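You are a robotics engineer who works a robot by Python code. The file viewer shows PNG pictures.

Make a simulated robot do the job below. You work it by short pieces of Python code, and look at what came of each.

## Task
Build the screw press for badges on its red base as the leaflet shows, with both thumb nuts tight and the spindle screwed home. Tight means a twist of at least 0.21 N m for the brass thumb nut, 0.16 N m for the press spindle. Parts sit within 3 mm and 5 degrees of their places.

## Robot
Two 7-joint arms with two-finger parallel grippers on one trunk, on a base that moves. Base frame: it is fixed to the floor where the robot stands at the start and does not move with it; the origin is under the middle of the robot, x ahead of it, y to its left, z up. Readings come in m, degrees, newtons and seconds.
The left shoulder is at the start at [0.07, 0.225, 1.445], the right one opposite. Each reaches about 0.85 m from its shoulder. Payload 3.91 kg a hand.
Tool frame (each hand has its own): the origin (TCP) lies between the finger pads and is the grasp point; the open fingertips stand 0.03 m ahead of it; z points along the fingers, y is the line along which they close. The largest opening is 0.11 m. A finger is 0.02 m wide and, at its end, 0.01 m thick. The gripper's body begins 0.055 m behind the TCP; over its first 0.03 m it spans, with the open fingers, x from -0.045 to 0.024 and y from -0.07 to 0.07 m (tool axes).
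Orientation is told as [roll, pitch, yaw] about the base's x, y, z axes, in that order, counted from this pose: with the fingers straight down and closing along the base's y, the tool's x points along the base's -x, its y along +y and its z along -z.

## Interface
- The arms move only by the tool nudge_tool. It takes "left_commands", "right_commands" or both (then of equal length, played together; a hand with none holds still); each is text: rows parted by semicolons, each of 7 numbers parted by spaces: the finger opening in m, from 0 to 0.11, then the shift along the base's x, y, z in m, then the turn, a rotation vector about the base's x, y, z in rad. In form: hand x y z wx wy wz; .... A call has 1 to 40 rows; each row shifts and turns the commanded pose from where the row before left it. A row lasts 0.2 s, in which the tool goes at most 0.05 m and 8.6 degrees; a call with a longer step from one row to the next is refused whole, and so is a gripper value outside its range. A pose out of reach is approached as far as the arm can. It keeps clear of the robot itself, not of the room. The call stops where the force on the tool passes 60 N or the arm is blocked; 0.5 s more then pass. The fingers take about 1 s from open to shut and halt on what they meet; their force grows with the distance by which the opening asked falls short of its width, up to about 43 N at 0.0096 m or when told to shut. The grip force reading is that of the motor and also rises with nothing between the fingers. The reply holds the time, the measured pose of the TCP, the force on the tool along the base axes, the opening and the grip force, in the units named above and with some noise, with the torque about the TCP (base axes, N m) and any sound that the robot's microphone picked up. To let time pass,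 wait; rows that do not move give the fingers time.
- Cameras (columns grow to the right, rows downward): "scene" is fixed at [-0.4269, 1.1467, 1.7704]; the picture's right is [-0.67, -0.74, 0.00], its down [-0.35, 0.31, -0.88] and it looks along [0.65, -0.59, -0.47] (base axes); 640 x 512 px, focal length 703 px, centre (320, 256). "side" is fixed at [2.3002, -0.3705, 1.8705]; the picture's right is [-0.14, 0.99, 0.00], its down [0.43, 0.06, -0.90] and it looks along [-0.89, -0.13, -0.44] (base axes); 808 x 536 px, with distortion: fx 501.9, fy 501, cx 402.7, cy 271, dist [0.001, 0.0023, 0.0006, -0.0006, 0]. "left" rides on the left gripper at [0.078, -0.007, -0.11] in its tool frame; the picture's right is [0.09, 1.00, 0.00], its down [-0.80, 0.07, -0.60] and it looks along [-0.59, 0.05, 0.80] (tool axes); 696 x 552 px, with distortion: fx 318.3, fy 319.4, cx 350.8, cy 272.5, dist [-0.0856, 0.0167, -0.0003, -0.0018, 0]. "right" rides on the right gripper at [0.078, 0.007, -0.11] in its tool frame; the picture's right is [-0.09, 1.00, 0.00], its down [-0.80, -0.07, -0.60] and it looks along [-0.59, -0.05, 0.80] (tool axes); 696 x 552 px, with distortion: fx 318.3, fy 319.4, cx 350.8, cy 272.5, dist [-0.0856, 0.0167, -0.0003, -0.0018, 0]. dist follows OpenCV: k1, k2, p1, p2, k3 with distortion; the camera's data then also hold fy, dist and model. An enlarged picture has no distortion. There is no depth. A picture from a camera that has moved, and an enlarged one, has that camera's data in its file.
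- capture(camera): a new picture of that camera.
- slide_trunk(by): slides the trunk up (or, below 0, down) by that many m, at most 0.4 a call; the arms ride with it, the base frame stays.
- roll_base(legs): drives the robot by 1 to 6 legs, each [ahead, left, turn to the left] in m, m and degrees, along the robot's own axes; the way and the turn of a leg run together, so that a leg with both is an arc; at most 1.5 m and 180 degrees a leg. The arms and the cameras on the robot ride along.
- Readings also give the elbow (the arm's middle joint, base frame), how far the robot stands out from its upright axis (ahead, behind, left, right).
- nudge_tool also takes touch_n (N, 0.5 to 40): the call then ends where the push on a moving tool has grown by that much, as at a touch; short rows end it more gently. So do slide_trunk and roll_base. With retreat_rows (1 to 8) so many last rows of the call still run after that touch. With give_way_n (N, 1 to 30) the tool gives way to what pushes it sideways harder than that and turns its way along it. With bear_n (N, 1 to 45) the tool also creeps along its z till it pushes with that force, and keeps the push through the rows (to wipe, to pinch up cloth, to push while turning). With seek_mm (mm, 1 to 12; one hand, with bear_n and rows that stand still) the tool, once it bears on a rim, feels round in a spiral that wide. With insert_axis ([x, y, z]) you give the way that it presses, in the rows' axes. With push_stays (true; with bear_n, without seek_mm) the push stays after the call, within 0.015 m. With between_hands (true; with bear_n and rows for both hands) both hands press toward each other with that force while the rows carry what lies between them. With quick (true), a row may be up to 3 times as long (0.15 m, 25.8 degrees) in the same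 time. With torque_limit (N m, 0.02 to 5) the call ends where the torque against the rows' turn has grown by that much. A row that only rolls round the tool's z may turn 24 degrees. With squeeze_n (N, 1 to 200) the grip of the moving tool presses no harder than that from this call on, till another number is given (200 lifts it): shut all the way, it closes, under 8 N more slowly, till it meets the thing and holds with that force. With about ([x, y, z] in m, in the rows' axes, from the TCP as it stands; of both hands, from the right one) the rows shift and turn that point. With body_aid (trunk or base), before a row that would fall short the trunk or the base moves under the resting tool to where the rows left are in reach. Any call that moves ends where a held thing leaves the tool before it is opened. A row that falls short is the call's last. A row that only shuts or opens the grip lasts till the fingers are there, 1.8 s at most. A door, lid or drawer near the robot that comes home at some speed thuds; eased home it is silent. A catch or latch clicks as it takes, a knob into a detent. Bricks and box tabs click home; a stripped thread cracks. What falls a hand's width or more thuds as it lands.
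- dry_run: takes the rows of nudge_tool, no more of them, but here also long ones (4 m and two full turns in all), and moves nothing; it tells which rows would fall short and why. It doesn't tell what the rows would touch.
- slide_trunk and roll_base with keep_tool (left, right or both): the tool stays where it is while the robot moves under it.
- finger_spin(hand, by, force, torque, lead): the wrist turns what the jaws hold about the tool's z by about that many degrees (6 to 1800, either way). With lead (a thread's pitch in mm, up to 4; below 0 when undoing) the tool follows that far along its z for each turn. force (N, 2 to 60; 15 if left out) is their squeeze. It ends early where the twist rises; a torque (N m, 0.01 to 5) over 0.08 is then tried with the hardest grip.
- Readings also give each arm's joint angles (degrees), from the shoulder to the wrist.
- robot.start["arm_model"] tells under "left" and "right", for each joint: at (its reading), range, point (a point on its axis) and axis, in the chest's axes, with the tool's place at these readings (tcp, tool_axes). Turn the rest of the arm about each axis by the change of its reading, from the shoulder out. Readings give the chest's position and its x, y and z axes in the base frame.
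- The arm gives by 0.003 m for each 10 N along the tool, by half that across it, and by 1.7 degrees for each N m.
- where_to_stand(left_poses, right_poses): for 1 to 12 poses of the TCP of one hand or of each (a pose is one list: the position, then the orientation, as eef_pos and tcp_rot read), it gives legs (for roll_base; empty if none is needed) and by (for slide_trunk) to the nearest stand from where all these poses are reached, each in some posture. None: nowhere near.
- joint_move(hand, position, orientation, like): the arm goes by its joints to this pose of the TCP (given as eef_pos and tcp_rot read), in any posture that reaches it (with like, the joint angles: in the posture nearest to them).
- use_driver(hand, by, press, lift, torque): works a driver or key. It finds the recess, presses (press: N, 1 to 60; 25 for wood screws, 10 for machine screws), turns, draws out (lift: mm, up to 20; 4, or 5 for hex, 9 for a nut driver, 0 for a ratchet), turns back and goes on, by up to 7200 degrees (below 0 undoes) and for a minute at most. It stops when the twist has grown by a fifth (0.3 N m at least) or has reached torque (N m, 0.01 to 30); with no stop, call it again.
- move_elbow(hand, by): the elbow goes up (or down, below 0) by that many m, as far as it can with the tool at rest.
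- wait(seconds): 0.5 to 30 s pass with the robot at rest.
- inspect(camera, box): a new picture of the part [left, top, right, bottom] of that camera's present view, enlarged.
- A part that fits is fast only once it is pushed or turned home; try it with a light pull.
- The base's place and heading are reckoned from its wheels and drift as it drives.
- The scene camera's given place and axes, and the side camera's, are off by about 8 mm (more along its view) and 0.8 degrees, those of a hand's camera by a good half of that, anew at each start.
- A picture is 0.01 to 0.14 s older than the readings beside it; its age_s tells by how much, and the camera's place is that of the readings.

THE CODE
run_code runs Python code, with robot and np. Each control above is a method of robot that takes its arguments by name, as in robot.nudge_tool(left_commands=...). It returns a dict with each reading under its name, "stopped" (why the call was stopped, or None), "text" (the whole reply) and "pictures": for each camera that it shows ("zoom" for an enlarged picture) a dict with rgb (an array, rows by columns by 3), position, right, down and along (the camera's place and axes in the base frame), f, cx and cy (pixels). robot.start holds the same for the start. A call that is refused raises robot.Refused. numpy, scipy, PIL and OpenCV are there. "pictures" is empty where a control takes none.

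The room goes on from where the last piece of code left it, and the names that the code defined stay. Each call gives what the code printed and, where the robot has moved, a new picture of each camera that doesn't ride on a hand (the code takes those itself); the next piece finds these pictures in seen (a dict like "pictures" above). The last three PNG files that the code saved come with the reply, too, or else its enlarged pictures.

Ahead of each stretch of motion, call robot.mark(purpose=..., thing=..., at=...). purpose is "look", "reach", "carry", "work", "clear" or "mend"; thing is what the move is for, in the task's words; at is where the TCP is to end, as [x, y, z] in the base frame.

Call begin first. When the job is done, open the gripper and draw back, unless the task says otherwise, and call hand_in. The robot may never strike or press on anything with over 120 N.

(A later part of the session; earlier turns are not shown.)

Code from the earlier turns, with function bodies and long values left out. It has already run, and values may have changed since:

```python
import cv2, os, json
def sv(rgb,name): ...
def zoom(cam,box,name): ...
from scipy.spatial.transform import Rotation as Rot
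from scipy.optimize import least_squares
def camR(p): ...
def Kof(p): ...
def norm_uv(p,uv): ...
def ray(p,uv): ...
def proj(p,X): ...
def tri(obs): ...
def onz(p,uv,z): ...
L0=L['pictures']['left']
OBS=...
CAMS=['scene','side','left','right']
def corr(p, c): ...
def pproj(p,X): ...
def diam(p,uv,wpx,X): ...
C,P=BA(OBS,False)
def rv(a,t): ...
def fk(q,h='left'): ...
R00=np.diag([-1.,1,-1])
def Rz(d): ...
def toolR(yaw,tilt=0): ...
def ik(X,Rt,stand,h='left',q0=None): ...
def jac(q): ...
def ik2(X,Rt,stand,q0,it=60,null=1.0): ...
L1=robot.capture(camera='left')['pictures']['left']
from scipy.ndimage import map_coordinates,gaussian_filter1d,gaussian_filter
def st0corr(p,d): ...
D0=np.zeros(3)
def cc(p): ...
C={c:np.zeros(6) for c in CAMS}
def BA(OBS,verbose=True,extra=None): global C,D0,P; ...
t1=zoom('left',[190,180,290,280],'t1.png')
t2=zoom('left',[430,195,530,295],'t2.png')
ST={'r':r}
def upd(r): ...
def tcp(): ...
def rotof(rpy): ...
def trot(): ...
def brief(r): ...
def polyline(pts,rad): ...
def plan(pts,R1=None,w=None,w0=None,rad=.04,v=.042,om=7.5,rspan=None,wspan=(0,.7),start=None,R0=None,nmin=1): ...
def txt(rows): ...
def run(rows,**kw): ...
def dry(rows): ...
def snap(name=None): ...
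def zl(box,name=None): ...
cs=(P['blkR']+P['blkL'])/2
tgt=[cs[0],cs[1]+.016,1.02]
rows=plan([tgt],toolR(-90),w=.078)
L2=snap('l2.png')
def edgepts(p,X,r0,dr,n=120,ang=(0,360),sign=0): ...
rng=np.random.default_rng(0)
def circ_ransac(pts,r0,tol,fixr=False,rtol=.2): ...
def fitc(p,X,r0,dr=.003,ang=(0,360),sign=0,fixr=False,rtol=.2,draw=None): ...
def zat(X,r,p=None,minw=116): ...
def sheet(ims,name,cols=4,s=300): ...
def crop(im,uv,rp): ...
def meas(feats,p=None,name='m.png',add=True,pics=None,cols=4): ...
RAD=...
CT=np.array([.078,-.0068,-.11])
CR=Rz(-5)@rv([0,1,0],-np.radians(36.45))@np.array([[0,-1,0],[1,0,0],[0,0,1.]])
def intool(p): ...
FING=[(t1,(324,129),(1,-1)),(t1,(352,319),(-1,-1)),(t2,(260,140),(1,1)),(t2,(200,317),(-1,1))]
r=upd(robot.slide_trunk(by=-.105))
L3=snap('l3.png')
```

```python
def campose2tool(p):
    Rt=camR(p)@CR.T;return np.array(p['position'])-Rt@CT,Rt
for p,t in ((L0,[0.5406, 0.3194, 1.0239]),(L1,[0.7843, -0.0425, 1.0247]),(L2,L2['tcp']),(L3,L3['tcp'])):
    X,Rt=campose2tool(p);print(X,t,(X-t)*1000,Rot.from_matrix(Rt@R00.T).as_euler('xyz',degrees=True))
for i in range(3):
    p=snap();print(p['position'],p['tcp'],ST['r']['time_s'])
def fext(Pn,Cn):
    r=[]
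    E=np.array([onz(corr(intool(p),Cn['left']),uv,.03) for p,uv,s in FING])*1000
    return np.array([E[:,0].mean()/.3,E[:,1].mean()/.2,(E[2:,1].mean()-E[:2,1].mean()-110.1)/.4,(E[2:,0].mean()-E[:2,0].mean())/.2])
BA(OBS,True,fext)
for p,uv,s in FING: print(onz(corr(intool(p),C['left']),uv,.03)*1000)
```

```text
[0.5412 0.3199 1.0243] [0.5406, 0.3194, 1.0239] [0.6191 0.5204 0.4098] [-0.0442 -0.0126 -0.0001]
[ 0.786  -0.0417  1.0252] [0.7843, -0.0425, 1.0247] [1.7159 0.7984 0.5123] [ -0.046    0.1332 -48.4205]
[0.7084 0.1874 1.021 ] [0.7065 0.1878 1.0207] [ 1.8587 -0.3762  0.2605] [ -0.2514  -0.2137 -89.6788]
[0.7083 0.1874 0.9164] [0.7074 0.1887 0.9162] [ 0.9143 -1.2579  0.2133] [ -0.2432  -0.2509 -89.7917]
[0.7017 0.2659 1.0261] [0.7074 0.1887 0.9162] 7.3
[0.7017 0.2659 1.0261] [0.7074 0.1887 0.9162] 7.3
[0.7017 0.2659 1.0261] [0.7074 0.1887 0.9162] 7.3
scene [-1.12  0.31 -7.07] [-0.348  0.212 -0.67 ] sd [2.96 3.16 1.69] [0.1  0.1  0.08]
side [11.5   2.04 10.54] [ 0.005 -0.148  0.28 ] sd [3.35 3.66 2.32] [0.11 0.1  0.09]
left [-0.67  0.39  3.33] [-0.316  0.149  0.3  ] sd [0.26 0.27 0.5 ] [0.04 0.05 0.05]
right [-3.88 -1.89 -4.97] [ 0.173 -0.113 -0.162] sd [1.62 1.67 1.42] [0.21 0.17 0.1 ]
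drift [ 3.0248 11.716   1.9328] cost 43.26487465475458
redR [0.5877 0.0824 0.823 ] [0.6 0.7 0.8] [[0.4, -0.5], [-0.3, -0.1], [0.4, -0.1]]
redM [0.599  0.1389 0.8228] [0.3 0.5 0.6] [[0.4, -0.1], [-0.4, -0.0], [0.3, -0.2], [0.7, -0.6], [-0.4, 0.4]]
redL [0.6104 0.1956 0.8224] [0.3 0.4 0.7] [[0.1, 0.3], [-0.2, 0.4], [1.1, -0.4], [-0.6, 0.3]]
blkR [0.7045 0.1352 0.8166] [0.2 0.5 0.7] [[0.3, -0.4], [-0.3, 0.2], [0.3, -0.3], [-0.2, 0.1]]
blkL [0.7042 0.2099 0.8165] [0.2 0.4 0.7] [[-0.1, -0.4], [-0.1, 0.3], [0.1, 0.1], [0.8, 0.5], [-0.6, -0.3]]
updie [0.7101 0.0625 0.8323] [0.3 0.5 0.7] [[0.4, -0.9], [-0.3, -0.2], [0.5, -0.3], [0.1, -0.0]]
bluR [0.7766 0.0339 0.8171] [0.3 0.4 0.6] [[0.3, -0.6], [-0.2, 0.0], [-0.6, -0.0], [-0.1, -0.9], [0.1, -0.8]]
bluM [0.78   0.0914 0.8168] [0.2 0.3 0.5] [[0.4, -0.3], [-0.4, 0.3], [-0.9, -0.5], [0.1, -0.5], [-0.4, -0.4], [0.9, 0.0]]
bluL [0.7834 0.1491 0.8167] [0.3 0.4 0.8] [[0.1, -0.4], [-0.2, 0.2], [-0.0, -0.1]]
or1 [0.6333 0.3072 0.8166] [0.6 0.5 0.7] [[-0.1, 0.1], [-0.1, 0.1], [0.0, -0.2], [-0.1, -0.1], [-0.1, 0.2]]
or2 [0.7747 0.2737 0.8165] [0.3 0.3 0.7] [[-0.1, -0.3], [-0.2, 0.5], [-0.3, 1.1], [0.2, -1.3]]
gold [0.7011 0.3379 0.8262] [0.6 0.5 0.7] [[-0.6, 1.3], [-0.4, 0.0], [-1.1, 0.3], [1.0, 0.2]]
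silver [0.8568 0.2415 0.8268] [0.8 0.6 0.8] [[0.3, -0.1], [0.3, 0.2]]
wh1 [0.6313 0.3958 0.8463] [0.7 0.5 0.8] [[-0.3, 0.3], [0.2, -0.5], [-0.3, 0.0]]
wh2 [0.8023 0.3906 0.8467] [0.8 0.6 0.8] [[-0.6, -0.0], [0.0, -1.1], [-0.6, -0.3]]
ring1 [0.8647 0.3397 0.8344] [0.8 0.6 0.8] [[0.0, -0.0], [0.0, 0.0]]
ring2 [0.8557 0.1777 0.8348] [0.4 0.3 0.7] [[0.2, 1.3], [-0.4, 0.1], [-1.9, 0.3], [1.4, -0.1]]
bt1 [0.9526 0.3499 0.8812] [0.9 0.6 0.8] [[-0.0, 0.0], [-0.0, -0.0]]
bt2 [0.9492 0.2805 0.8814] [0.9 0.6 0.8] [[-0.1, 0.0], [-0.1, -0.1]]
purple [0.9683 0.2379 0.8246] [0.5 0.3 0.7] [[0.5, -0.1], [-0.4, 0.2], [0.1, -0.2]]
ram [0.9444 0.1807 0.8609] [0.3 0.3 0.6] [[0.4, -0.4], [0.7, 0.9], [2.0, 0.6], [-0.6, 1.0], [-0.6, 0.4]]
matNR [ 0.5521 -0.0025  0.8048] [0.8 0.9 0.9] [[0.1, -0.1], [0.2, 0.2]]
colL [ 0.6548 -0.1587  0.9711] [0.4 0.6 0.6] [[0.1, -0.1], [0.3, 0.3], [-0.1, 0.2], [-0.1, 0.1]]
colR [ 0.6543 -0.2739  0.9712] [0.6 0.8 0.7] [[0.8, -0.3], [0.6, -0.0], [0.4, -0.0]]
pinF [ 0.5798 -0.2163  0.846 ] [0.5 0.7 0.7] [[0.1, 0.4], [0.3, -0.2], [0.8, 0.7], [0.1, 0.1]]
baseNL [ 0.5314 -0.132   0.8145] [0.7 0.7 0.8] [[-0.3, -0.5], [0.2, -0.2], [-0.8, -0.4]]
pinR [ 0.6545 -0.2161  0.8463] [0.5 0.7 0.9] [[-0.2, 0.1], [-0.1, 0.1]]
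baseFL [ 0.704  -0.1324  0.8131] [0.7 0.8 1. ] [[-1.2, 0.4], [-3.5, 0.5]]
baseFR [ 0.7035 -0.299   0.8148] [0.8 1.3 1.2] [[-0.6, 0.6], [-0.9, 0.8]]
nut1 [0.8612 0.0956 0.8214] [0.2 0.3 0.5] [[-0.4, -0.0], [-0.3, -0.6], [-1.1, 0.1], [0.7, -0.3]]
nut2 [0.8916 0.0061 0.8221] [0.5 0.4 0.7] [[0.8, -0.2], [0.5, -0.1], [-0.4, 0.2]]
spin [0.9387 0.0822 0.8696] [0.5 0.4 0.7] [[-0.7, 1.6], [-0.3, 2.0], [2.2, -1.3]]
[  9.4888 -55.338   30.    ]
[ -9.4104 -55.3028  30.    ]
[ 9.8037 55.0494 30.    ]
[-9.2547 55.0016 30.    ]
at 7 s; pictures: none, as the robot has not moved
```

```python
def upd(r):
    if 'left_eef_pos' in r: ST['r']=r
    return r
def snap(name=None):
    r=upd(robot.capture(camera='left'));p=r['pictures']['left'];p['cam']='left';ST['X'],ST['R']=campose2tool(p);ST['pic']=p;p['tcp'],p['trot']=ST['X'],ST['R']
    if name: sv(p['rgb'],name)
    return p
def tcp(): return ST['X'].copy()
def trot(): return ST['R'].copy()
def rpy(Rt=None): return Rot.from_matrix((trot() if Rt is None else Rt)@R00.T).as_euler('xyz',degrees=True)
def run(rows,**kw):
    r=upd(robot.nudge_tool(left_commands=txt(rows),**kw));ST['w']=rows[-1][0];brief(r);snap();print('   cam tcp',tcp(),np.round(rpy(),2));return r
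def mark(purpose,thing,at): robot.mark(purpose=purpose,thing=thing,at=[float(round(x,4)) for x in at])
ZM=.8065
snap();cs=(P['blkR']+P['blkL'])/2;d=P['blkL']-P['blkR'];yw=np.degrees(np.arctan2(d[1],d[0]))-180
tgt=np.array([cs[0],cs[1]+.016,ZM+.0315]);print(tgt,yw)
mark('reach','black slide plate',tgt)
r=run(plan([tgt+[0,0,.03],tgt],toolR(yw),w=.070,v=.03,rspan=(0,1)));sv(ST['pic']['rgb'],'l.png')
```

```text
[0.7043 0.1886 0.838 ] -89.74813177193228
t 8.6 pos [0.7026, 0.1879, 0.8374] rot [0.0, 0.2, -89.9] F [0.1, -0.1, 2.0] T [-0.03, 0.06, 0.04] w 0.0699 gf 0.0 q [-12.0, -7.0, 31.3, 104.6, 21.6, -90.6, -95.1] chest z 1.3395 stop None
  >> left joints allow a turn about the tool's z of: [160.0, -310.0]
   cam tcp [0.7049 0.1873 0.8387] [  0.1    0.15 -89.79]
at 9 s; pictures: scene, side, l.png
```

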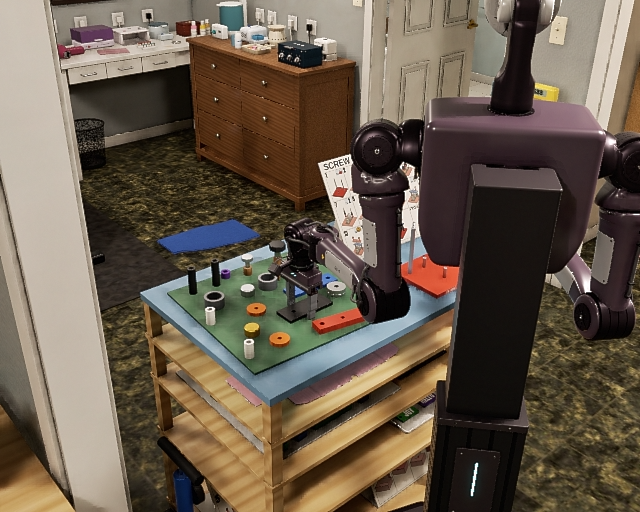

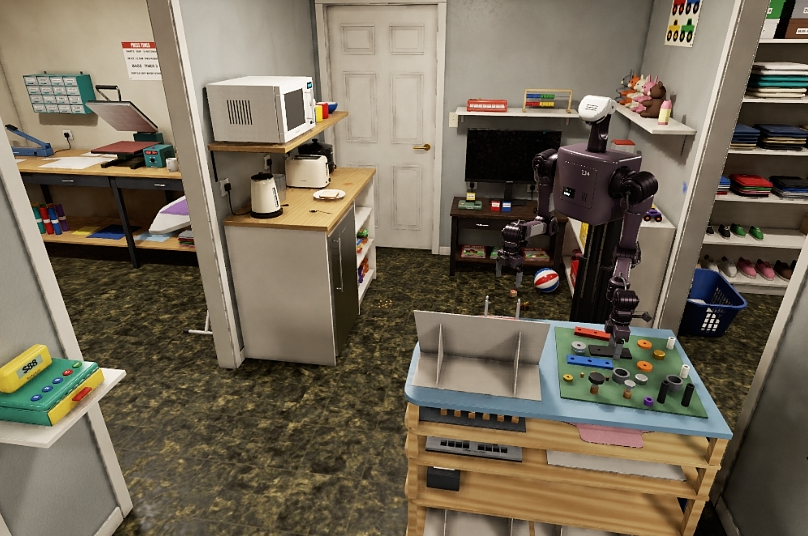

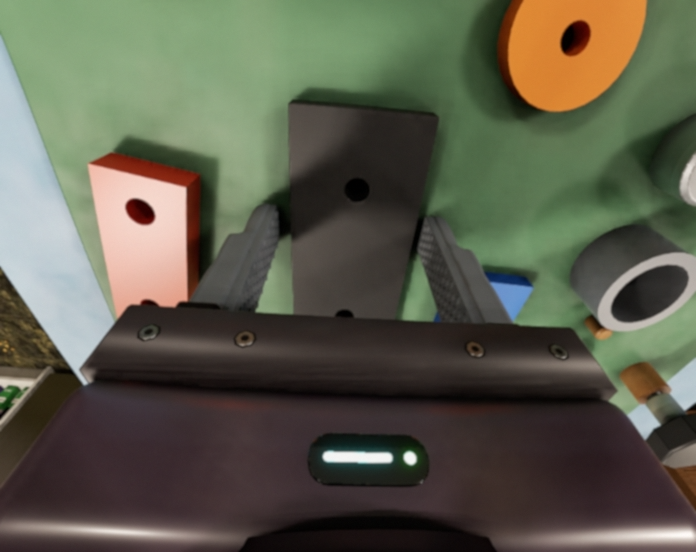

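```python
m4=meas([('blkL',.0055),('redL',.0065),('or2',.024),('ring2',.026)])
BA(OBS,False,fext)
for n in ['blkL','blkR','redL','or2','pinF','pinR','colL']: print(n,P[n])
b1=zl([80,135,220,245],'z1.png');b2=zl([235,150,460,300],'z2.png')
```

```text
blkL [0.7055 0.2104 0.8165] d [1.36 0.44] D 11.02 inl 0.93 n 120
redL [0.6116 0.196  0.8224] d [1.15 0.4 ] D 13.14 inl 1.00 n 120
or2 [0.776  0.2741 0.8165] d [1.34 0.4 ] D 47.70 inl 1.00 n 80
ring2 [0.857  0.1781 0.8348] d [1.3  0.41] D 51.63 inl 0.89 n 100
scene [ 2.15  1.28 -6.89] [-0.33   0.111 -0.52 ] sd [2.94 3.09 1.64] [0.1  0.1  0.08]
side [13.3  -1.65 13.63] [-0.131 -0.155  0.215] sd [3.34 3.58 2.26] [0.11 0.1  0.09]
left [-1.32  0.72  3.51] [-0.218  0.329  0.416] sd [0.25 0.26 0.5 ] [0.03 0.05 0.05]
right [-3.36 -2.95 -4.45] [ 0.146 -0.016 -0.077] sd [1.61 1.66 1.42] [0.21 0.17 0.1 ]
drift [ 4.3192 10.9974  1.9403] cost 82.52637894405704
blkL [0.7046 0.2101 0.8166]
blkR [0.7048 0.1356 0.817 ]
redL [0.6108 0.1956 0.8217]
or2 [0.775  0.2738 0.8177]
pinF [ 0.5802 -0.2157  0.8453]
pinR [ 0.6549 -0.2153  0.8459]
colL [ 0.655  -0.1585  0.9706]
at 9 s; pictures: m.png, z1.png, z2.png
```

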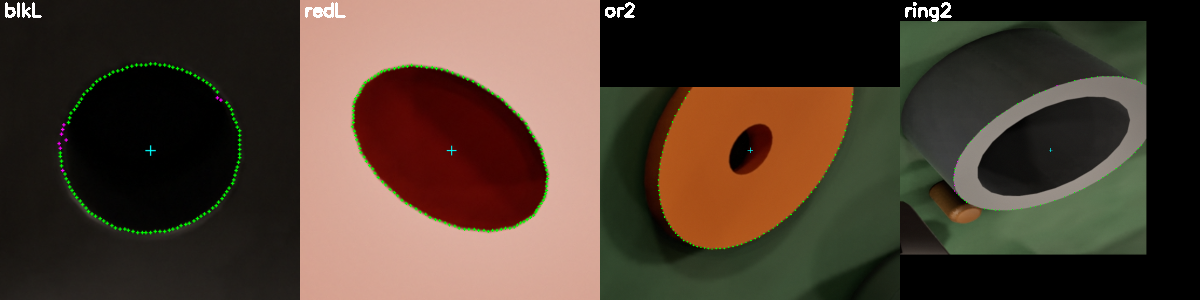

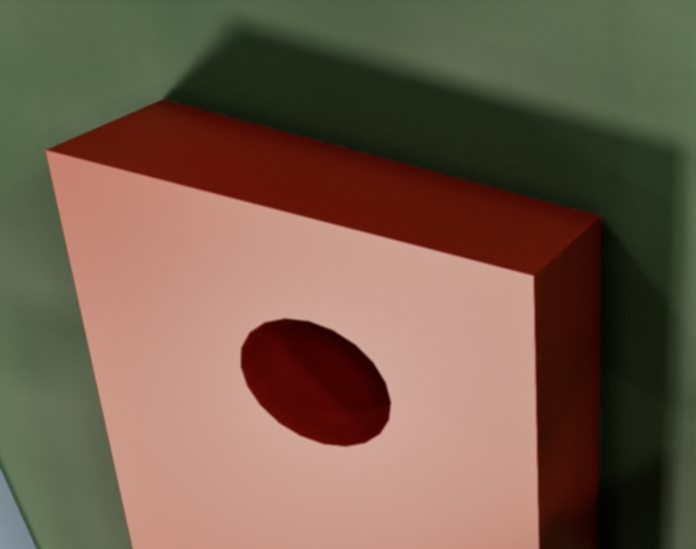

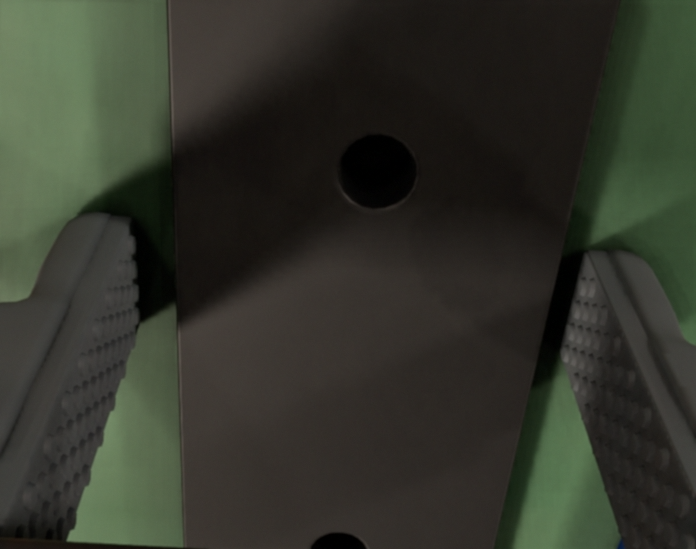

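```python
print(ST['r']['time_s'],ST['r']['robot x, y, heading'],ST['r']['chest position'],ST['r']['chest axes'],ST['pic']['age_s'])
r=upd(robot.wait(seconds=.5));brief(r);print(r['robot x, y, heading'],r['chest position'],r['chest axes'])
snap();print(tcp(),rpy())
for n in m4: OBS[n].pop()
BA(OBS,False,fext)
m5=meas([('blkL',.0055),('redL',.0065),('or2',.024),('ring2',.026)],add=False)
```

```text
8.6 [0.1908, 0.1451, -48.6] [0.1904, 0.1485, 1.3395] [[0.6634, -0.7483, -0.0019], [0.7483, 0.6634, -0.0005], [0.0016, -0.0011, 1.0]] 0.082
t 9.1 pos [0.7026, 0.1879, 0.8374] rot [0.0, 0.2, -89.7] F [0.3, -0.2, 1.9] T [-0.05, 0.04, 0.02] w 0.0699 gf 0.1 q [-12.0, -7.0, 31.3, 104.6, 21.6, -90.7, -95.0] chest z 1.3395 stop None
[0.1908, 0.1451, -48.6] [0.1906, 0.1486, 1.3395] [[0.6634, -0.7483, -0.0019], [0.7483, 0.6634, -0.0006], [0.0017, -0.0011, 1.0]]
[0.7048 0.1874 0.8387] [  0.0599   0.1419 -89.7635]
scene [-1.12  0.31 -7.07] [-0.348  0.212 -0.67 ] sd [2.96 3.16 1.69] [0.1  0.1  0.08]
side [11.5   2.04 10.54] [ 0.005 -0.148  0.28 ] sd [3.35 3.66 2.32] [0.11 0.1  0.09]
left [-0.67  0.39  3.33] [-0.316  0.149  0.3  ] sd [0.26 0.27 0.5 ] [0.04 0.05 0.05]
right [-3.88 -1.89 -4.97] [ 0.173 -0.113 -0.162] sd [1.62 1.67 1.42] [0.21 0.17 0.1 ]
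drift [ 3.0248 11.716   1.9328] cost 43.26487460882836
blkL [0.7055 0.2103 0.8165] d [1.36 0.41] D 11.03 inl 0.91 n 120
redL [0.6116 0.196  0.8224] d [1.12 0.38] D 13.15 inl 1.00 n 120
or2 [0.776  0.274  0.8165] d [1.37 0.35] D 47.70 inl 1.00 n 80
ring2 [0.857  0.178  0.8348] d [1.31 0.34] D 51.63 inl 0.89 n 100
at 9 s; pictures: scene, side, m.png
```

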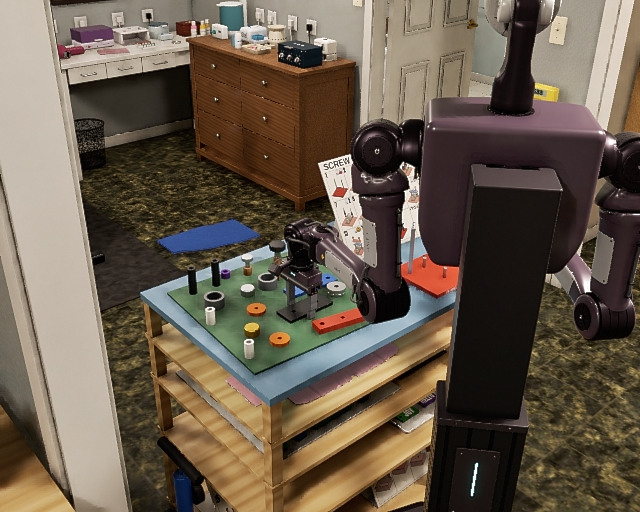

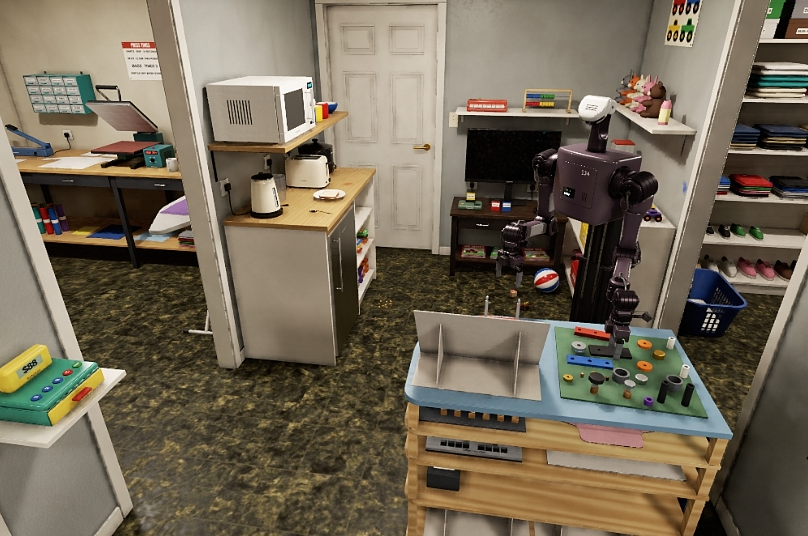

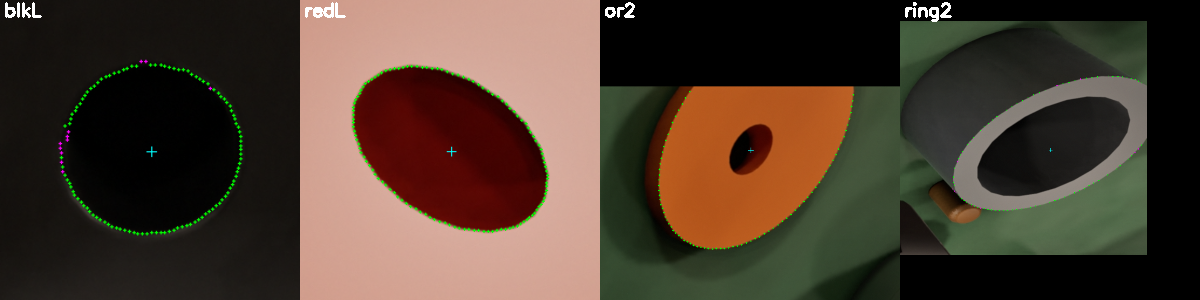

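```python
def vkey(p): return tuple(np.round(p['position'],4))
DV={}
def cc(p):
    q=corr(p,C[p['cam']])
    if p.get('st0'): q=st0corr(q,D0)
    d=DV.get(vkey(p))
    if d is not None: q=vcorr(q,d)
    return q
def vcorr(q,d):
    q=dict(q);Rm=Rot.from_rotvec(d[3:]).as_matrix();q['position']=q['position']+d[:3]
    for k in('right','down','along'):q[k]=Rm@q[k]
    return q
from scipy.sparse import lil_matrix
def BA(OBS,verbose=True,extra=fext,sv_=(.0007,.0008)):
    global C,P,D0
    names=list(OBS);X0=[P[n] if n in P else tri([(cc(p),uv) for p,uv in OBS[n]])[0] for n in names]
    G={}
    for i,n in enumerate(names):
        for p,uv in OBS[n]:
            g=G.setdefault((p['cam'],vkey(p)),dict(p=p,i=[],n=[],f=[]));g['i'].append(i);g['n'].append(norm_uv(p,uv)[0]);g['f'].append(p['f']/p.get('sig',1.))
    views=[k[1] for k in G if k[0]=='left' and not G[k]['p'].get('st0')];nv=len(views);o=27+6*nv
    for g in G.values(): g['i']=np.array(g['i']);g['n']=np.array(g['n']);g['f']=np.array(g['f'])[:,None]
    def res(v):
        Cn={c:v[6*i:6*i+6] for i,c in enumerate(CAMS)};d=v[24:27];V=v[27:o].reshape(-1,6);Pn=v[o:].reshape(-1,3);r=[d/[.02,.02,.03],(V/np.repeat(sv_,3)).ravel()]
        for c in CAMS:
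            s=1 if c in('scene','side') else .55
            r+=[Cn[c][:3]/(.006*s),Cn[c][3:]/(.009*s)]
        for k,g in G.items():
            p=g['p'];q=corr(p,Cn[p['cam']])
            if p.get('st0'): q=st0corr(q,d)
            elif k[0]=='left': q=vcorr(q,V[views.index(k[1])])
            Y=(Pn[g['i']]-q['position'])@camR(q);e=((Y[:,:2]/Y[:,2:]-g['n'])*g['f']).ravel()
            r.append(e/(1+(e/2)**2)**.25)
        if extra: r.append(extra(dict(zip(names,Pn)),Cn))
        return np.concatenate(r)
    s=least_squares(res,np.r_[np.concatenate([C[c] for c in CAMS]),D0,np.ravel([DV.get(k,np.zeros(6)) for k in views]),np.ravel(X0)],x_scale=.001,max_nfev=15)
    C={c:s.x[6*i:6*i+6] for i,c in enumerate(CAMS)};D0=s.x[24:27];P.update(dict(zip(names,s.x[o:].reshape(-1,3))))
    cov=np.linalg.pinv(s.jac.T@s.jac);sd=np.sqrt(np.diag(cov))
    print('left',np.round(C['left'][:3]*1000,2),np.round(np.degrees(C['left'][3:]),3),'sd',np.round(sd[12:15]*1000,2),np.round(np.degrees(sd[15:18]),2),'cost',round(s.cost,1))
    for k,d in zip(views,s.x[27:o].reshape(-1,6)):
        DV[k]=d
        if verbose: print('view',np.array(k),np.round(d[:3]*1000,2),np.round(np.degrees(d[3:]),2))
    if verbose:
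        for i,n in enumerate(names):
            if verbose is True or n in verbose: print(n,P[n],np.round(sd[o+3*i:o+3+3*i]*1000,1),[np.round(pproj(cc(p),P[n])[0]-uv,1).tolist() for p,uv in OBS[n]])
for n,o in m5.items(): OBS[n].append((o['pic'],o['uv']))
BA(OBS,['blkL','redL','or2','ring2','pinF','pinR','colL','colR'])
# thickness of the red bar from a vertical edge
X=onz(cc(b1),(535,274),P['redL'][2]);o_,d_=ray(cc(b1),(600,217));t=np.linalg.lstsq(d_[:2,None],X[:2]-o_[:2],rcond=None)[0];print('red corner',X,o_+d_*t)
mark('reach','black slide plate',tcp())
r=run([[0,0,0,0,0,0,0]])
m6=meas([('blkL',.0055),('redL',.0065)],add=False)
```

```text
left [-0.98  0.83  3.89] [-0.192  0.262  0.417] sd [0.4  0.4  0.56] [0.11 0.11 0.07] cost 32.7
view [0.7016 0.2658 1.1307] [ 0.26 -0.01 -0.44] [ 0.   -0.01 -0.04]
view [0.7017 0.2659 1.0261] [0.42 0.42 0.21] [ 0.01 -0.    0.02]
view [0.6976 0.2651 0.9489] [-0.63  0.13 -0.06] [0.   0.01 0.02]
view [0.7294 0.012  1.1354] [-0.05 -0.56  0.24] [-0.01 -0.01 -0.01]
redL [0.6113 0.1959 0.8222] [0.5 0.6 0.8] [[0.0, 0.2], [-0.0, 0.1], [-0.1, -0.5], [-0.1, 0.1], [0.1, 0.2]]
blkL [0.7049 0.2101 0.8162] [0.4 0.5 0.8] [[0.0, -0.2], [-0.0, 0.2], [0.2, 0.3], [0.6, 0.2], [-0.1, -0.0], [-0.3, -0.1]]
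or2 [0.7755 0.2738 0.8164] [0.5 0.6 0.9] [[0.1, -0.3], [-0.2, 0.2], [0.1, 0.1], [-0.1, -0.1], [-0.1, -0.2]]
ring2 [0.8566 0.1776 0.8347] [0.6 0.6 0.8] [[0.1, 1.1], [-0.3, -0.1], [-0.5, 0.1], [0.4, 0.2], [0.1, -0.1]]
colL [ 0.6551 -0.159   0.9708] [0.7 0.9 0.9] [[0.4, -0.6], [-0.0, 0.0], [0.3, -0.3], [0.2, -0.2]]
colR [ 0.6546 -0.2741  0.9705] [0.8 1.1 1. ] [[0.7, -0.3], [0.5, 0.2], [0.2, 0.0]]
pinF [ 0.5801 -0.2164  0.8453] [0.9 1.  1. ] [[0.1, 0.4], [0.2, -0.2], [0.7, 0.6], [0.1, 0.0]]
pinR [ 0.6548 -0.2162  0.8456] [0.8 1.1 1.1] [[-0.1, 0.1], [-0.1, 0.0]]
red corner [0.6349 0.2086 0.8222] [0.635  0.2085 0.8069]
t 10.4 pos [0.7026, 0.1881, 0.8376] rot [0.0, 0.1, -89.9] F [-0.5, -0.9, 3.7] T [0.19, -0.01, 0.04] w 0.0573 gf 42.6 q [-12.0, -7.1, 31.4, 104.6, 21.6, -90.7, -95.1] chest z 1.3395 stop None
  >> left joints allow a turn about the tool's z of: [160.0, -310.0]
   cam tcp [0.7048 0.1877 0.8389] [  0.07   0.12 -89.81]
blkL [0.7046 0.2102 0.8162] d [-0.31  0.08] D 11.03 inl 0.92 n 120
redL [0.6119 0.1959 0.8222] d [ 0.57 -0.03] D 13.11 inl 1.00 n 120
at 10 s; pictures: scene, side, m.png
```

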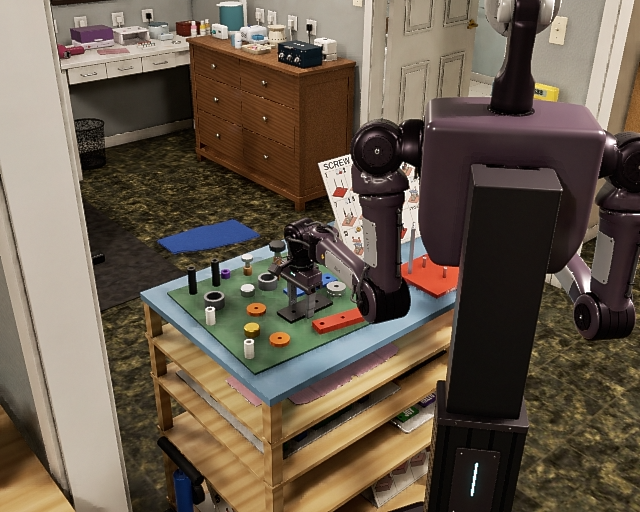

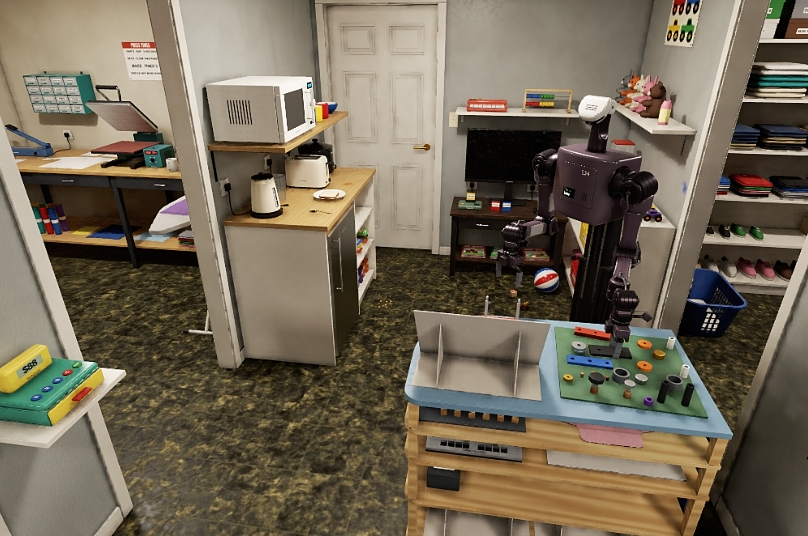

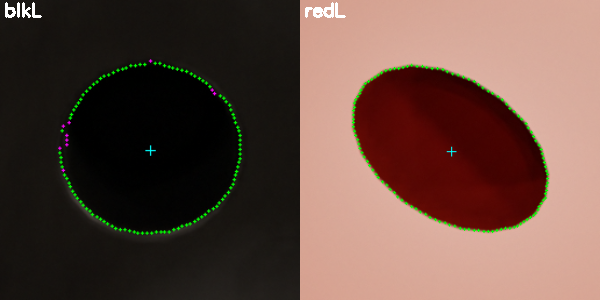

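```python
def boxes(w):
    return [((-.025,-.062,-.105),(.025,.062,-.055)),((-.046,-.018,-.095),(-.02,.018,-.055)),((.062,-.026,-.15),(.112,.012,-.097)),((.03,-.016,-.145),(.09,.012,-.108)),
            ((-.011,w/2,-.07),(.011,w/2+.017,0.0)),((-.011,-w/2-.017,-.07),(.011,-w/2,0.0)),((-.0105,w/2,0),(.0105,w/2+.0115,.0315)),((-.0105,-w/2-.0115,0),(.0105,-w/2,.0315)),((-.04,-.04,-.2),(.04,.04,-.10))]
BN=['body','plug','camera','bracket','finger','finger','tip','tip','wrist','held']
def cyl(X,r,z0=.807): 
    X=np.array(X);th=np.linspace(0,2*np.pi,20,endpoint=False);zs=np.linspace(z0,X[2],max(2,int((X[2]-z0)/.006)))
    return np.vstack([np.c_[X[0]+r*np.cos(th),X[1]+r*np.sin(th),np.full(20,z)] for z in zs]+[np.c_[X[0]+.5*r*np.cos(th),X[1]+.5*r*np.sin(th),np.full(20,X[2])]])
def bar(A,B,ext,hw):
    u=(B-A)/np.linalg.norm(B-A);n=np.array([-u[1],u[0],0]);return np.array([A+u*s+n*t for s in np.linspace(-ext,np.linalg.norm(B-A)+ext,30) for t in np.linspace(-hw,hw,9)])
OB={n:cyl(P[n],r) for n,r in dict(colL=.006,colR=.006,pinF=.005,pinR=.005,updie=.025,or1=.024,or2=.024,gold=.019,silver=.019,wh1=.011,wh2=.011,ring1=.026,ring2=.026,bt1=.011,bt2=.011,purple=.013,ram=.016,nut1=.016,nut2=.016,spin=.025).items()}
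OB['red']=bar(P['redR'],P['redL'],.017,.02);OB['blue']=bar(P['bluR'],P['bluL'],.017,.02)
OB['leaflet']=np.array([[.822+.145*t,y,.80+.265*t] for t in np.linspace(0,1,30) for y in np.linspace(-.09,-.5,40)])
def check(rows,held=None,skip=(),wfix=None,lim=.02,X=None,Rt=None):
    X=tcp() if X is None else np.array(X);Rt=trot() if Rt is None else Rt;best={};w=ST['r']['left_width']
    for i,r in enumerate(rows):
        for k in range(4):
            X=X+np.array(r[1:4])/4;Rt=Rot.from_rotvec(np.array(r[4:7])/4).as_matrix()@Rt
            B=boxes(wfix if wfix else max(r[0],0))+([held] if held else [])
            for n,pts in OB.items():
                if n in skip: continue
                Y=(pts-X)@Rt
                if np.abs(Y).max(1).min()>.25: continue
                for bn,(lo,hi) in zip(BN,B):
                    d=np.linalg.norm(np.maximum(np.maximum(np.array(lo)-Y,Y-np.array(hi)),0),axis=1).min()
                    if d<best.get((n,bn),(lim,))[0]: best[(n,bn)]=(d,i)
    print(len(rows),'rows; near:',', '.join('%s/%s %.0fmm@%d'%(k[0],k[1],v[0]*1000,v[1]) for k,v in sorted(best.items(),key=lambda kv:kv[1][0])[:10]))
    return min([v[0] for v in best.values()]+[lim])
hF=trot().T@(m6['blkL']['X']-tcp());print('front hole in tool',hF*1000)
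d=P['pinR']-P['pinF'];yw=np.degrees(np.arctan2(d[1],d[0]));print(yw)
Rg=toolR(yw);tgt=P['pinF']+[0,0,.010+.004]-Rg@hF;print(tgt)
X=tcp()
rows=plan([X+[0,0,.055],[.56,-.06,.90],[.535,-.216,.892],tgt],Rg,w=0,rad=[.035,.06,.035],rspan=(1,2))
held=((hF[0]-.075-.032,-.03,hF[2]),(hF[0]+.032,.03,hF[2]+.01))
check(rows,held,wfix=.06);dry(rows)
```

```text
front hole in tool [22.4667 -0.1116 22.7177]
0.07928745307210404
[ 0.6026 -0.2162  0.882 ]
20 rows; near: pinR/held 4mm@19, pinF/held 4mm@19, updie/held 13mm@1, colL/held 15mm@15, colL/wrist 19mm@19, colR/wrist 19mm@19
left hand would fall short: row 8, 9, 10, 11, 12, 13, 14, 15, 16, 17 (row 8: the arm would meet the robot's body; short by 0.021 m and 6.0 degrees; another posture of the arm reaches the last pose; with body_aid the robot looks for a place from which the rows are in reach)
at 10 s; pictures: scene, side
```

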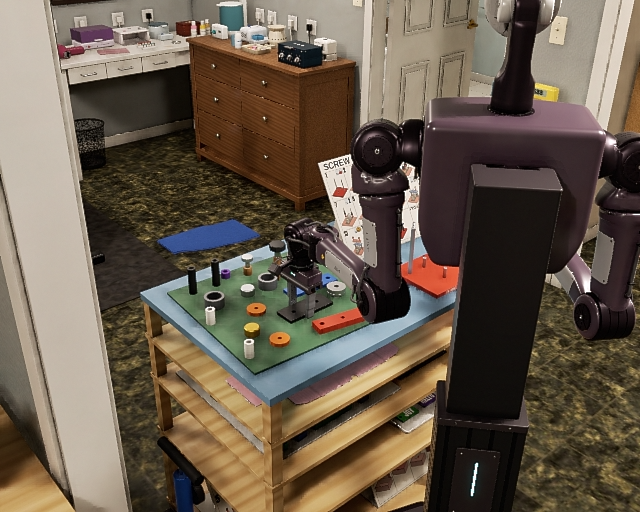

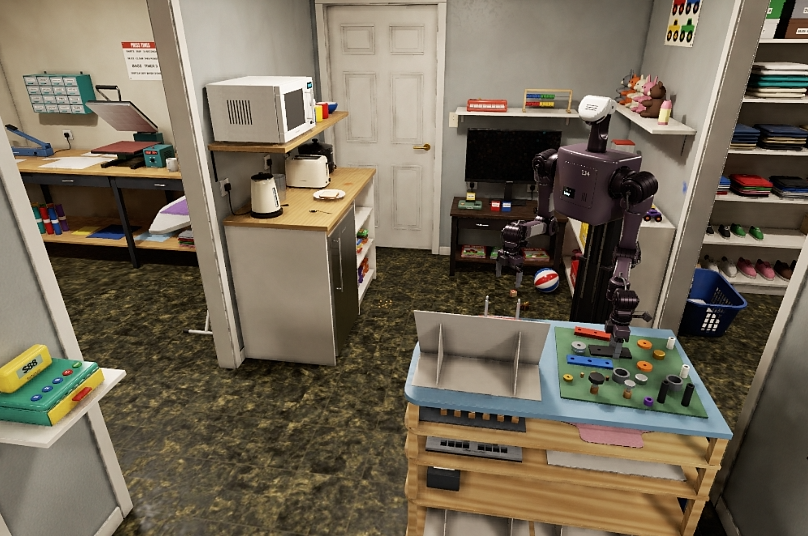

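```python
def tryp(pts,Rg,**kw):
    rows=plan(pts,Rg,**kw);print(np.round(pts,3).tolist());dry(rows);return rows
c=np.cumsum(np.array(rows)[:,1:4],0)+tcp();print(c[5:10])
rA=tryp([X+[0,0,.06],[.62,-.08,1.02],[tgt[0],tgt[1],1.025],tgt],Rg,w=0,rad=[.04,.06,.02],rspan=(1,2))
rB=tryp([X+[0,0,.055],[.66,-.02,.90],[.535,-.14,.895],[.535,-.216,.892],tgt],Rg,w=0,rad=[.035,.06,.04,.035],rspan=(1,3))
rC=tryp([X+[0,0,.055],[.62,0.0,.90],[.535,-.216,.892],tgt],Rg,w=0,rad=[.035,.06,.035],rspan=(1,3))
print(ST['r']['left_elbow'])
```

```text
[[0.6524 0.098  0.8961]
 [0.6406 0.0779 0.8966]
 [0.6288 0.0578 0.8971]
 [0.6171 0.0376 0.8976]
 [0.6053 0.0175 0.8981]]
[[0.705, 0.188, 0.899], [0.62, -0.08, 1.02], [0.603, -0.216, 1.025], [0.603, -0.216, 0.882]]
left hand would fall short: row 7, 8, 9, 10, 11, 12, 13, 14, 15, 16, 17 (row 7: the arm would meet the robot's body; short by 0.014 m and 4.0 degrees; another posture of the arm reaches the last pose; with body_aid the robot looks for a place from which the rows are in reach)
[[0.705, 0.188, 0.894], [0.66, -0.02, 0.9], [0.535, -0.14, 0.895], [0.535, -0.216, 0.892], [0.603, -0.216, 0.882]]
left hand would fall short: row 7, 8, 9, 10, 11, 12, 13, 14, 15 (row 7: the arm would meet the robot's body; short by 0.011 m and 2.0 degrees; another posture of the arm reaches the last pose; with body_aid the robot looks for a place from which the rows are in reach)
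[[0.705, 0.188, 0.894], [0.62, 0.0, 0.9], [0.535, -0.216, 0.892], [0.603, -0.216, 0.882]]
left hand would fall short: row 7, 8, 9, 10, 11, 12, 13, 14, 15 (row 7: the arm would meet the robot's body; short by 0.017 m and 4.0 degrees; another posture of the arm reaches the last pose; with body_aid the robot looks for a place from which the rows are in reach)
[0.352, 0.2618, 1.0463]
at 10 s; pictures: scene, side
```

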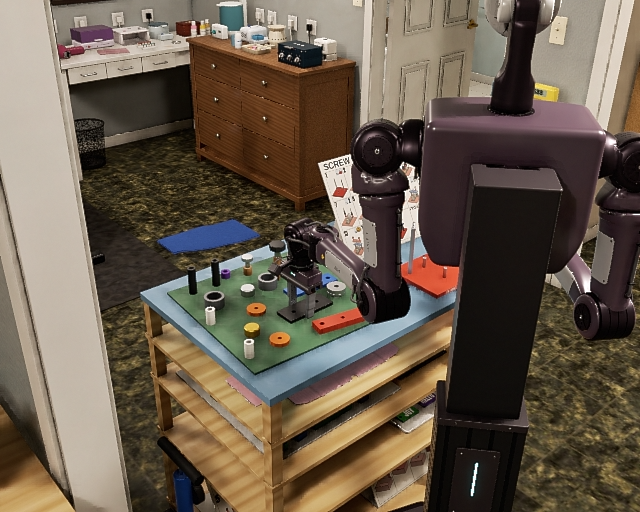

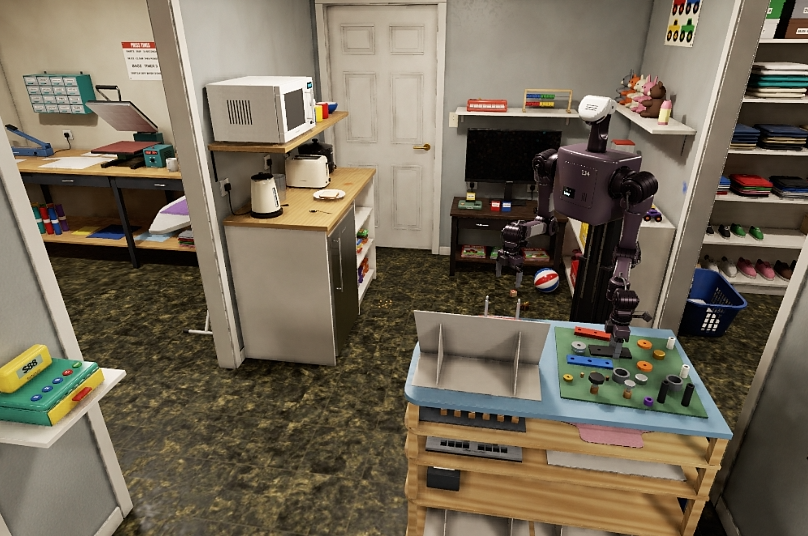

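```python
_=tryp([X+[0,0,.055],[.62,0.0,.90],[.535,-.216,.892],tgt],None,w=0,rad=[.035,.06,.035])
_=tryp([X+[0,0,.055]],Rg,w=0)
_=tryp([X+[0,0,.055],[.75,0.0,.90],[.75,-.1,.9]],None,w=0)
_=tryp([X+[0,0,.055],[.75,0.0,.90],[.75,-.1,.9]],Rg,w=0)
STAND=(.1906,.1486,-48.44,1.3395)
q=np.array(ST['r']['left_joint angles']);Xc=tcp();Rc_=trot()
for r_ in rC:
    Xc=Xc+r_[1:4];Rc_=Rot.from_rotvec(r_[4:7]).as_matrix()@Rc_
    e,q,m,el=ik2(Xc,Rc_,STAND,q,8,null=0);print(np.round(Xc,3),np.round(q),np.round(el,3))
```

```text
[[0.705, 0.188, 0.894], [0.62, 0.0, 0.9], [0.535, -0.216, 0.892], [0.603, -0.216, 0.882]]
every row is in reach
[[0.705, 0.188, 0.894]]
left hand would fall short: row 11, 12, 13 (row 11: the arm would meet the robot's body; short by 0.003 m and 5.0 degrees; another posture of the arm reaches the last pose; with body_aid the robot looks for a place from which the rows are in reach)
[[0.705, 0.188, 0.894], [0.75, 0.0, 0.9], [0.75, -0.1, 0.9]]
every row is in reach
[[0.705, 0.188, 0.894], [0.75, 0.0, 0.9], [0.75, -0.1, 0.9]]
left hand would fall short: row 8, 9, 10, 11, 12, 13, 14 (row 8: the arm would meet the robot's body; short by 0.024 m and 6.0 degrees; another posture of the arm reaches the last pose; with body_aid the robot looks for a place from which the rows are in reach)
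[0.705 0.188 0.857] [-12.  -5.  30. 107.  22. -94. -94.] [0.359 0.271 1.043]
[0.7   0.178 0.887] [-14.  -3.  26. 112.  23. -99. -90.] [0.363 0.285 1.044]
[0.687 0.148 0.895] [ -15.    0.   19.  113.   27. -100.  -79.] [0.368 0.297 1.045]
[0.673 0.118 0.896] [ -15.    3.   12.  113.   31. -101.  -68.] [0.377 0.304 1.046]
[0.66  0.087 0.897] [ -14.    6.    4.  113.   34. -101.  -56.] [0.39  0.307 1.045]
[0.646 0.057 0.898] [ -12.    8.   -3.  112.   37. -102.  -45.] [0.406 0.305 1.045]
[0.632 0.026 0.899] [  -9.   10.   -9.  110.   40. -103.  -34.] [0.422 0.298 1.044]
[ 0.619 -0.004  0.899] [  -5.   11.  -16.  107.   43. -103.  -24.] [0.437 0.284 1.044]
[ 0.606 -0.035  0.899] [  -0.   10.  -21.  103.   45. -104.  -14.] [0.449 0.265 1.044]
[ 0.594 -0.066  0.898] [   4.    9.  -26.   99.   48. -104.   -5.] [0.457 0.243 1.045]
[ 0.582 -0.098  0.896] [   9.    6.  -30.   94.   50. -103.    3.] [0.462 0.217 1.047]
[ 0.569 -0.129  0.895] [  13.    3.  -33.   88.   53. -102.   10.] [0.462 0.188 1.052]
[ 0.557 -0.16   0.894] [  17.   -1.  -35.   81.   55. -101.   17.] [0.458 0.158 1.059]
[ 0.545 -0.191  0.893] [ 21.  -7. -35.  74.  57. -98.  23.] [0.449 0.127 1.069]
[ 0.563 -0.216  0.888] [ 25. -12. -29.  64.  55. -93.  24.] [0.442 0.095 1.084]
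[ 0.591 -0.216  0.884] [ 27. -12. -24.  61.  52. -91.  23.] [0.448 0.088 1.09 ]
[ 0.603 -0.216  0.882] [ 28. -12. -22.  59.  51. -90.  22.] [0.451 0.085 1.092]
at 10 s; pictures: scene, side
```

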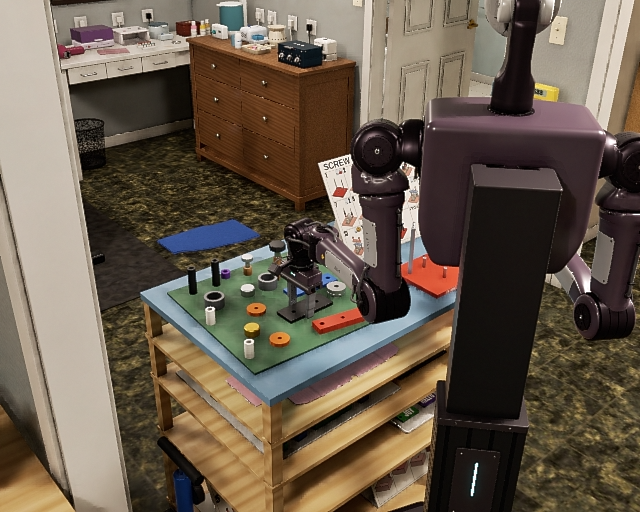

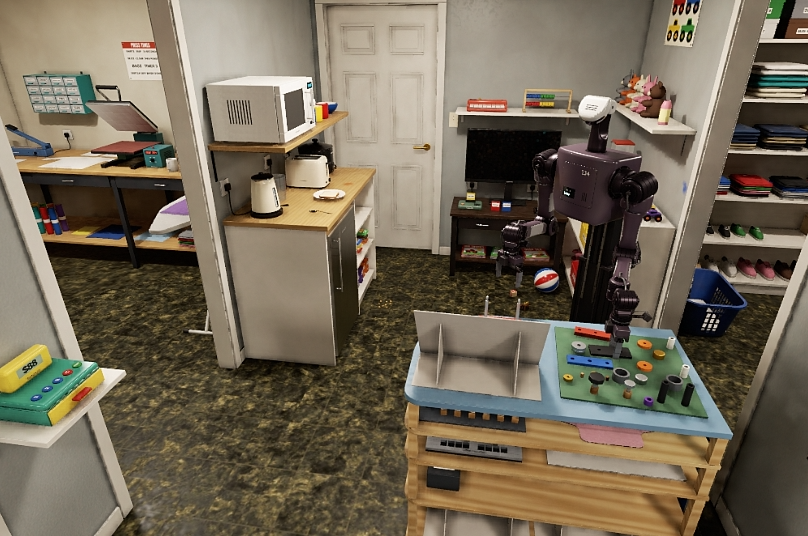

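```python
for up in (.05,.06,.07):
    U=np.array([0,0,up]);print('trunk up',up)
    _=tryp([np.array([.56,-.06,.895])-U,np.array([.535,-.216,.890])-U,tgt-U,tgt-U-[0,0,.04]],Rg,w=0,rad=[.06,.035,.001],rspan=(0,1))
    _=tryp([np.array([.66,-.04,.895])-U,np.array([.535,-.13,.89])-U,np.array([.535,-.216,.890])-U,tgt-U,tgt-U-[0,0,.04]],Rg,w=0,rad=[.06,.05,.035,.001],rspan=(0,2))
```

```text
trunk up 0.05
[[0.56, -0.06, 0.845], [0.535, -0.216, 0.84], [0.603, -0.216, 0.832], [0.603, -0.216, 0.792]]
every row is in reach
[[0.66, -0.04, 0.845], [0.535, -0.13, 0.84], [0.535, -0.216, 0.84], [0.603, -0.216, 0.832], [0.603, -0.216, 0.792]]
every row is in reach
trunk up 0.06
[[0.56, -0.06, 0.835], [0.535, -0.216, 0.83], [0.603, -0.216, 0.822], [0.603, -0.216, 0.782]]
every row is in reach
[[0.66, -0.04, 0.835], [0.535, -0.13, 0.83], [0.535, -0.216, 0.83], [0.603, -0.216, 0.822], [0.603, -0.216, 0.782]]
every row is in reach
trunk up 0.07
[[0.56, -0.06, 0.825], [0.535, -0.216, 0.82], [0.603, -0.216, 0.812], [0.603, -0.216, 0.772]]
every row is in reach
[[0.66, -0.04, 0.825], [0.535, -0.13, 0.82], [0.535, -0.216, 0.82], [0.603, -0.216, 0.812], [0.603, -0.216, 0.772]]
every row is in reach
at 10 s; pictures: scene, side
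```

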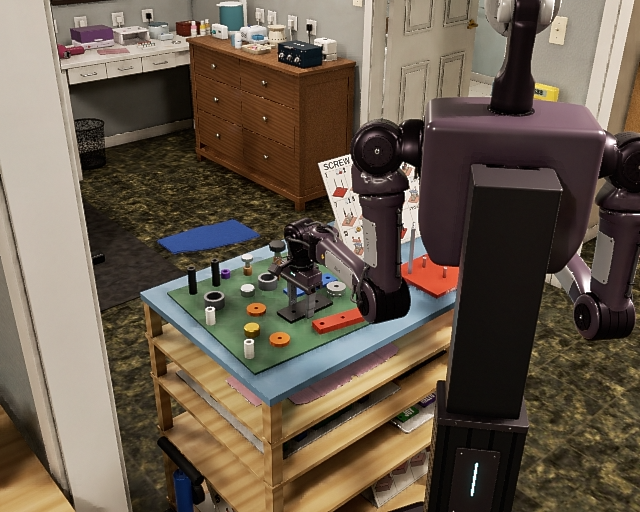

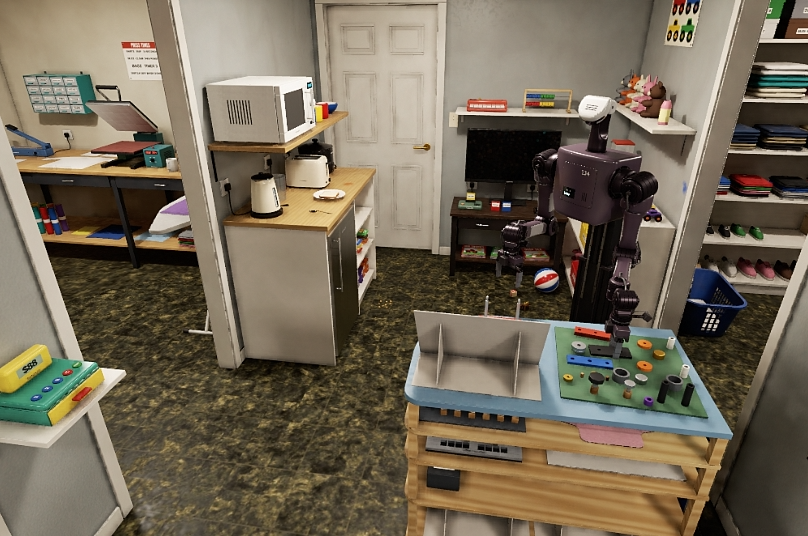

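```python
mark('carry','black slide plate',tgt)
r=upd(robot.slide_trunk(by=.055));brief(r);snap()
def held_circle(h,r0,name='h.png',**kw):
    # circle fixed in the tool, measured in the tool frame (no pose noise): returns its place in the tool at the given depth
    p=ST['pic'];Xw=tcp()+trot()@h;z=zat(Xw,r0*1.3+.004,p);im=z['rgb'].copy()
    q=dict(z);q['position']=R00@CT;q['right'],q['down'],q['along']=(R00@CR).T
    o=fitc(q,R00@h,r0,draw=im,**kw);sv(im,name);o['h']=R00@o['X'];print('in tool',np.round(o['h']*1000,2),'D %.2f inl %.2f'%(o['r']*2000,o['inl']));return o
o=held_circle(hF,.0055);hF=o['h']
tgt=P['pinF']+[0,0,.010+.004]-Rg@hF
rows=plan([[.56,-.06,.895],[.535,-.216,.890],tgt],Rg,w=0,rad=[.06,.035],rspan=(0,1))
c=check(rows,held,wfix=.06);t=robot.dry_run(left_commands=txt(rows))['text'];print(t)
if 'every row' in t and c>.003:
    r=run(rows);sv(ST['pic']['rgb'],'l.png');print(tgt)
```

```text
t 11.6 pos [0.7032, 0.1883, 0.8917] rot [0.0, 0.2, -89.8] F [0.6, 0.2, -1.5] T [0.05, 0.0, 0.04] w 0.0573 gf 42.8 q [-12.0, -6.9, 31.0, 104.5, 23.0, -90.7, -96.1] chest z 1.3953 stop None
in tool [22.47 -0.15 22.72] D 11.02 inl 0.91
19 rows; near: pinR/held 4mm@18, pinF/held 4mm@18, colL/held 15mm@14, colL/wrist 19mm@18, colR/wrist 19mm@18
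every row is in reach
t 18.1 pos [0.6022, -0.2148, 0.8818] rot [0.1, 0.1, -0.3] F [0.5, 0.2, -2.0] T [0.02, 0.04, 0.0] w 0.0573 gf 42.9 q [23.6, -7.1, -16.6, 59.4, -4.2, -83.9, 70.3] chest z 1.3948 stop None
  >> left joints allow a turn about the tool's z of: [360.0, -30.0]
   cam tcp [ 0.6028 -0.2158  0.8809] [ 0.08  0.15 -0.24]
[ 0.6026 -0.2162  0.882 ]
at 18 s; pictures: scene, side, h.png, l.png
```

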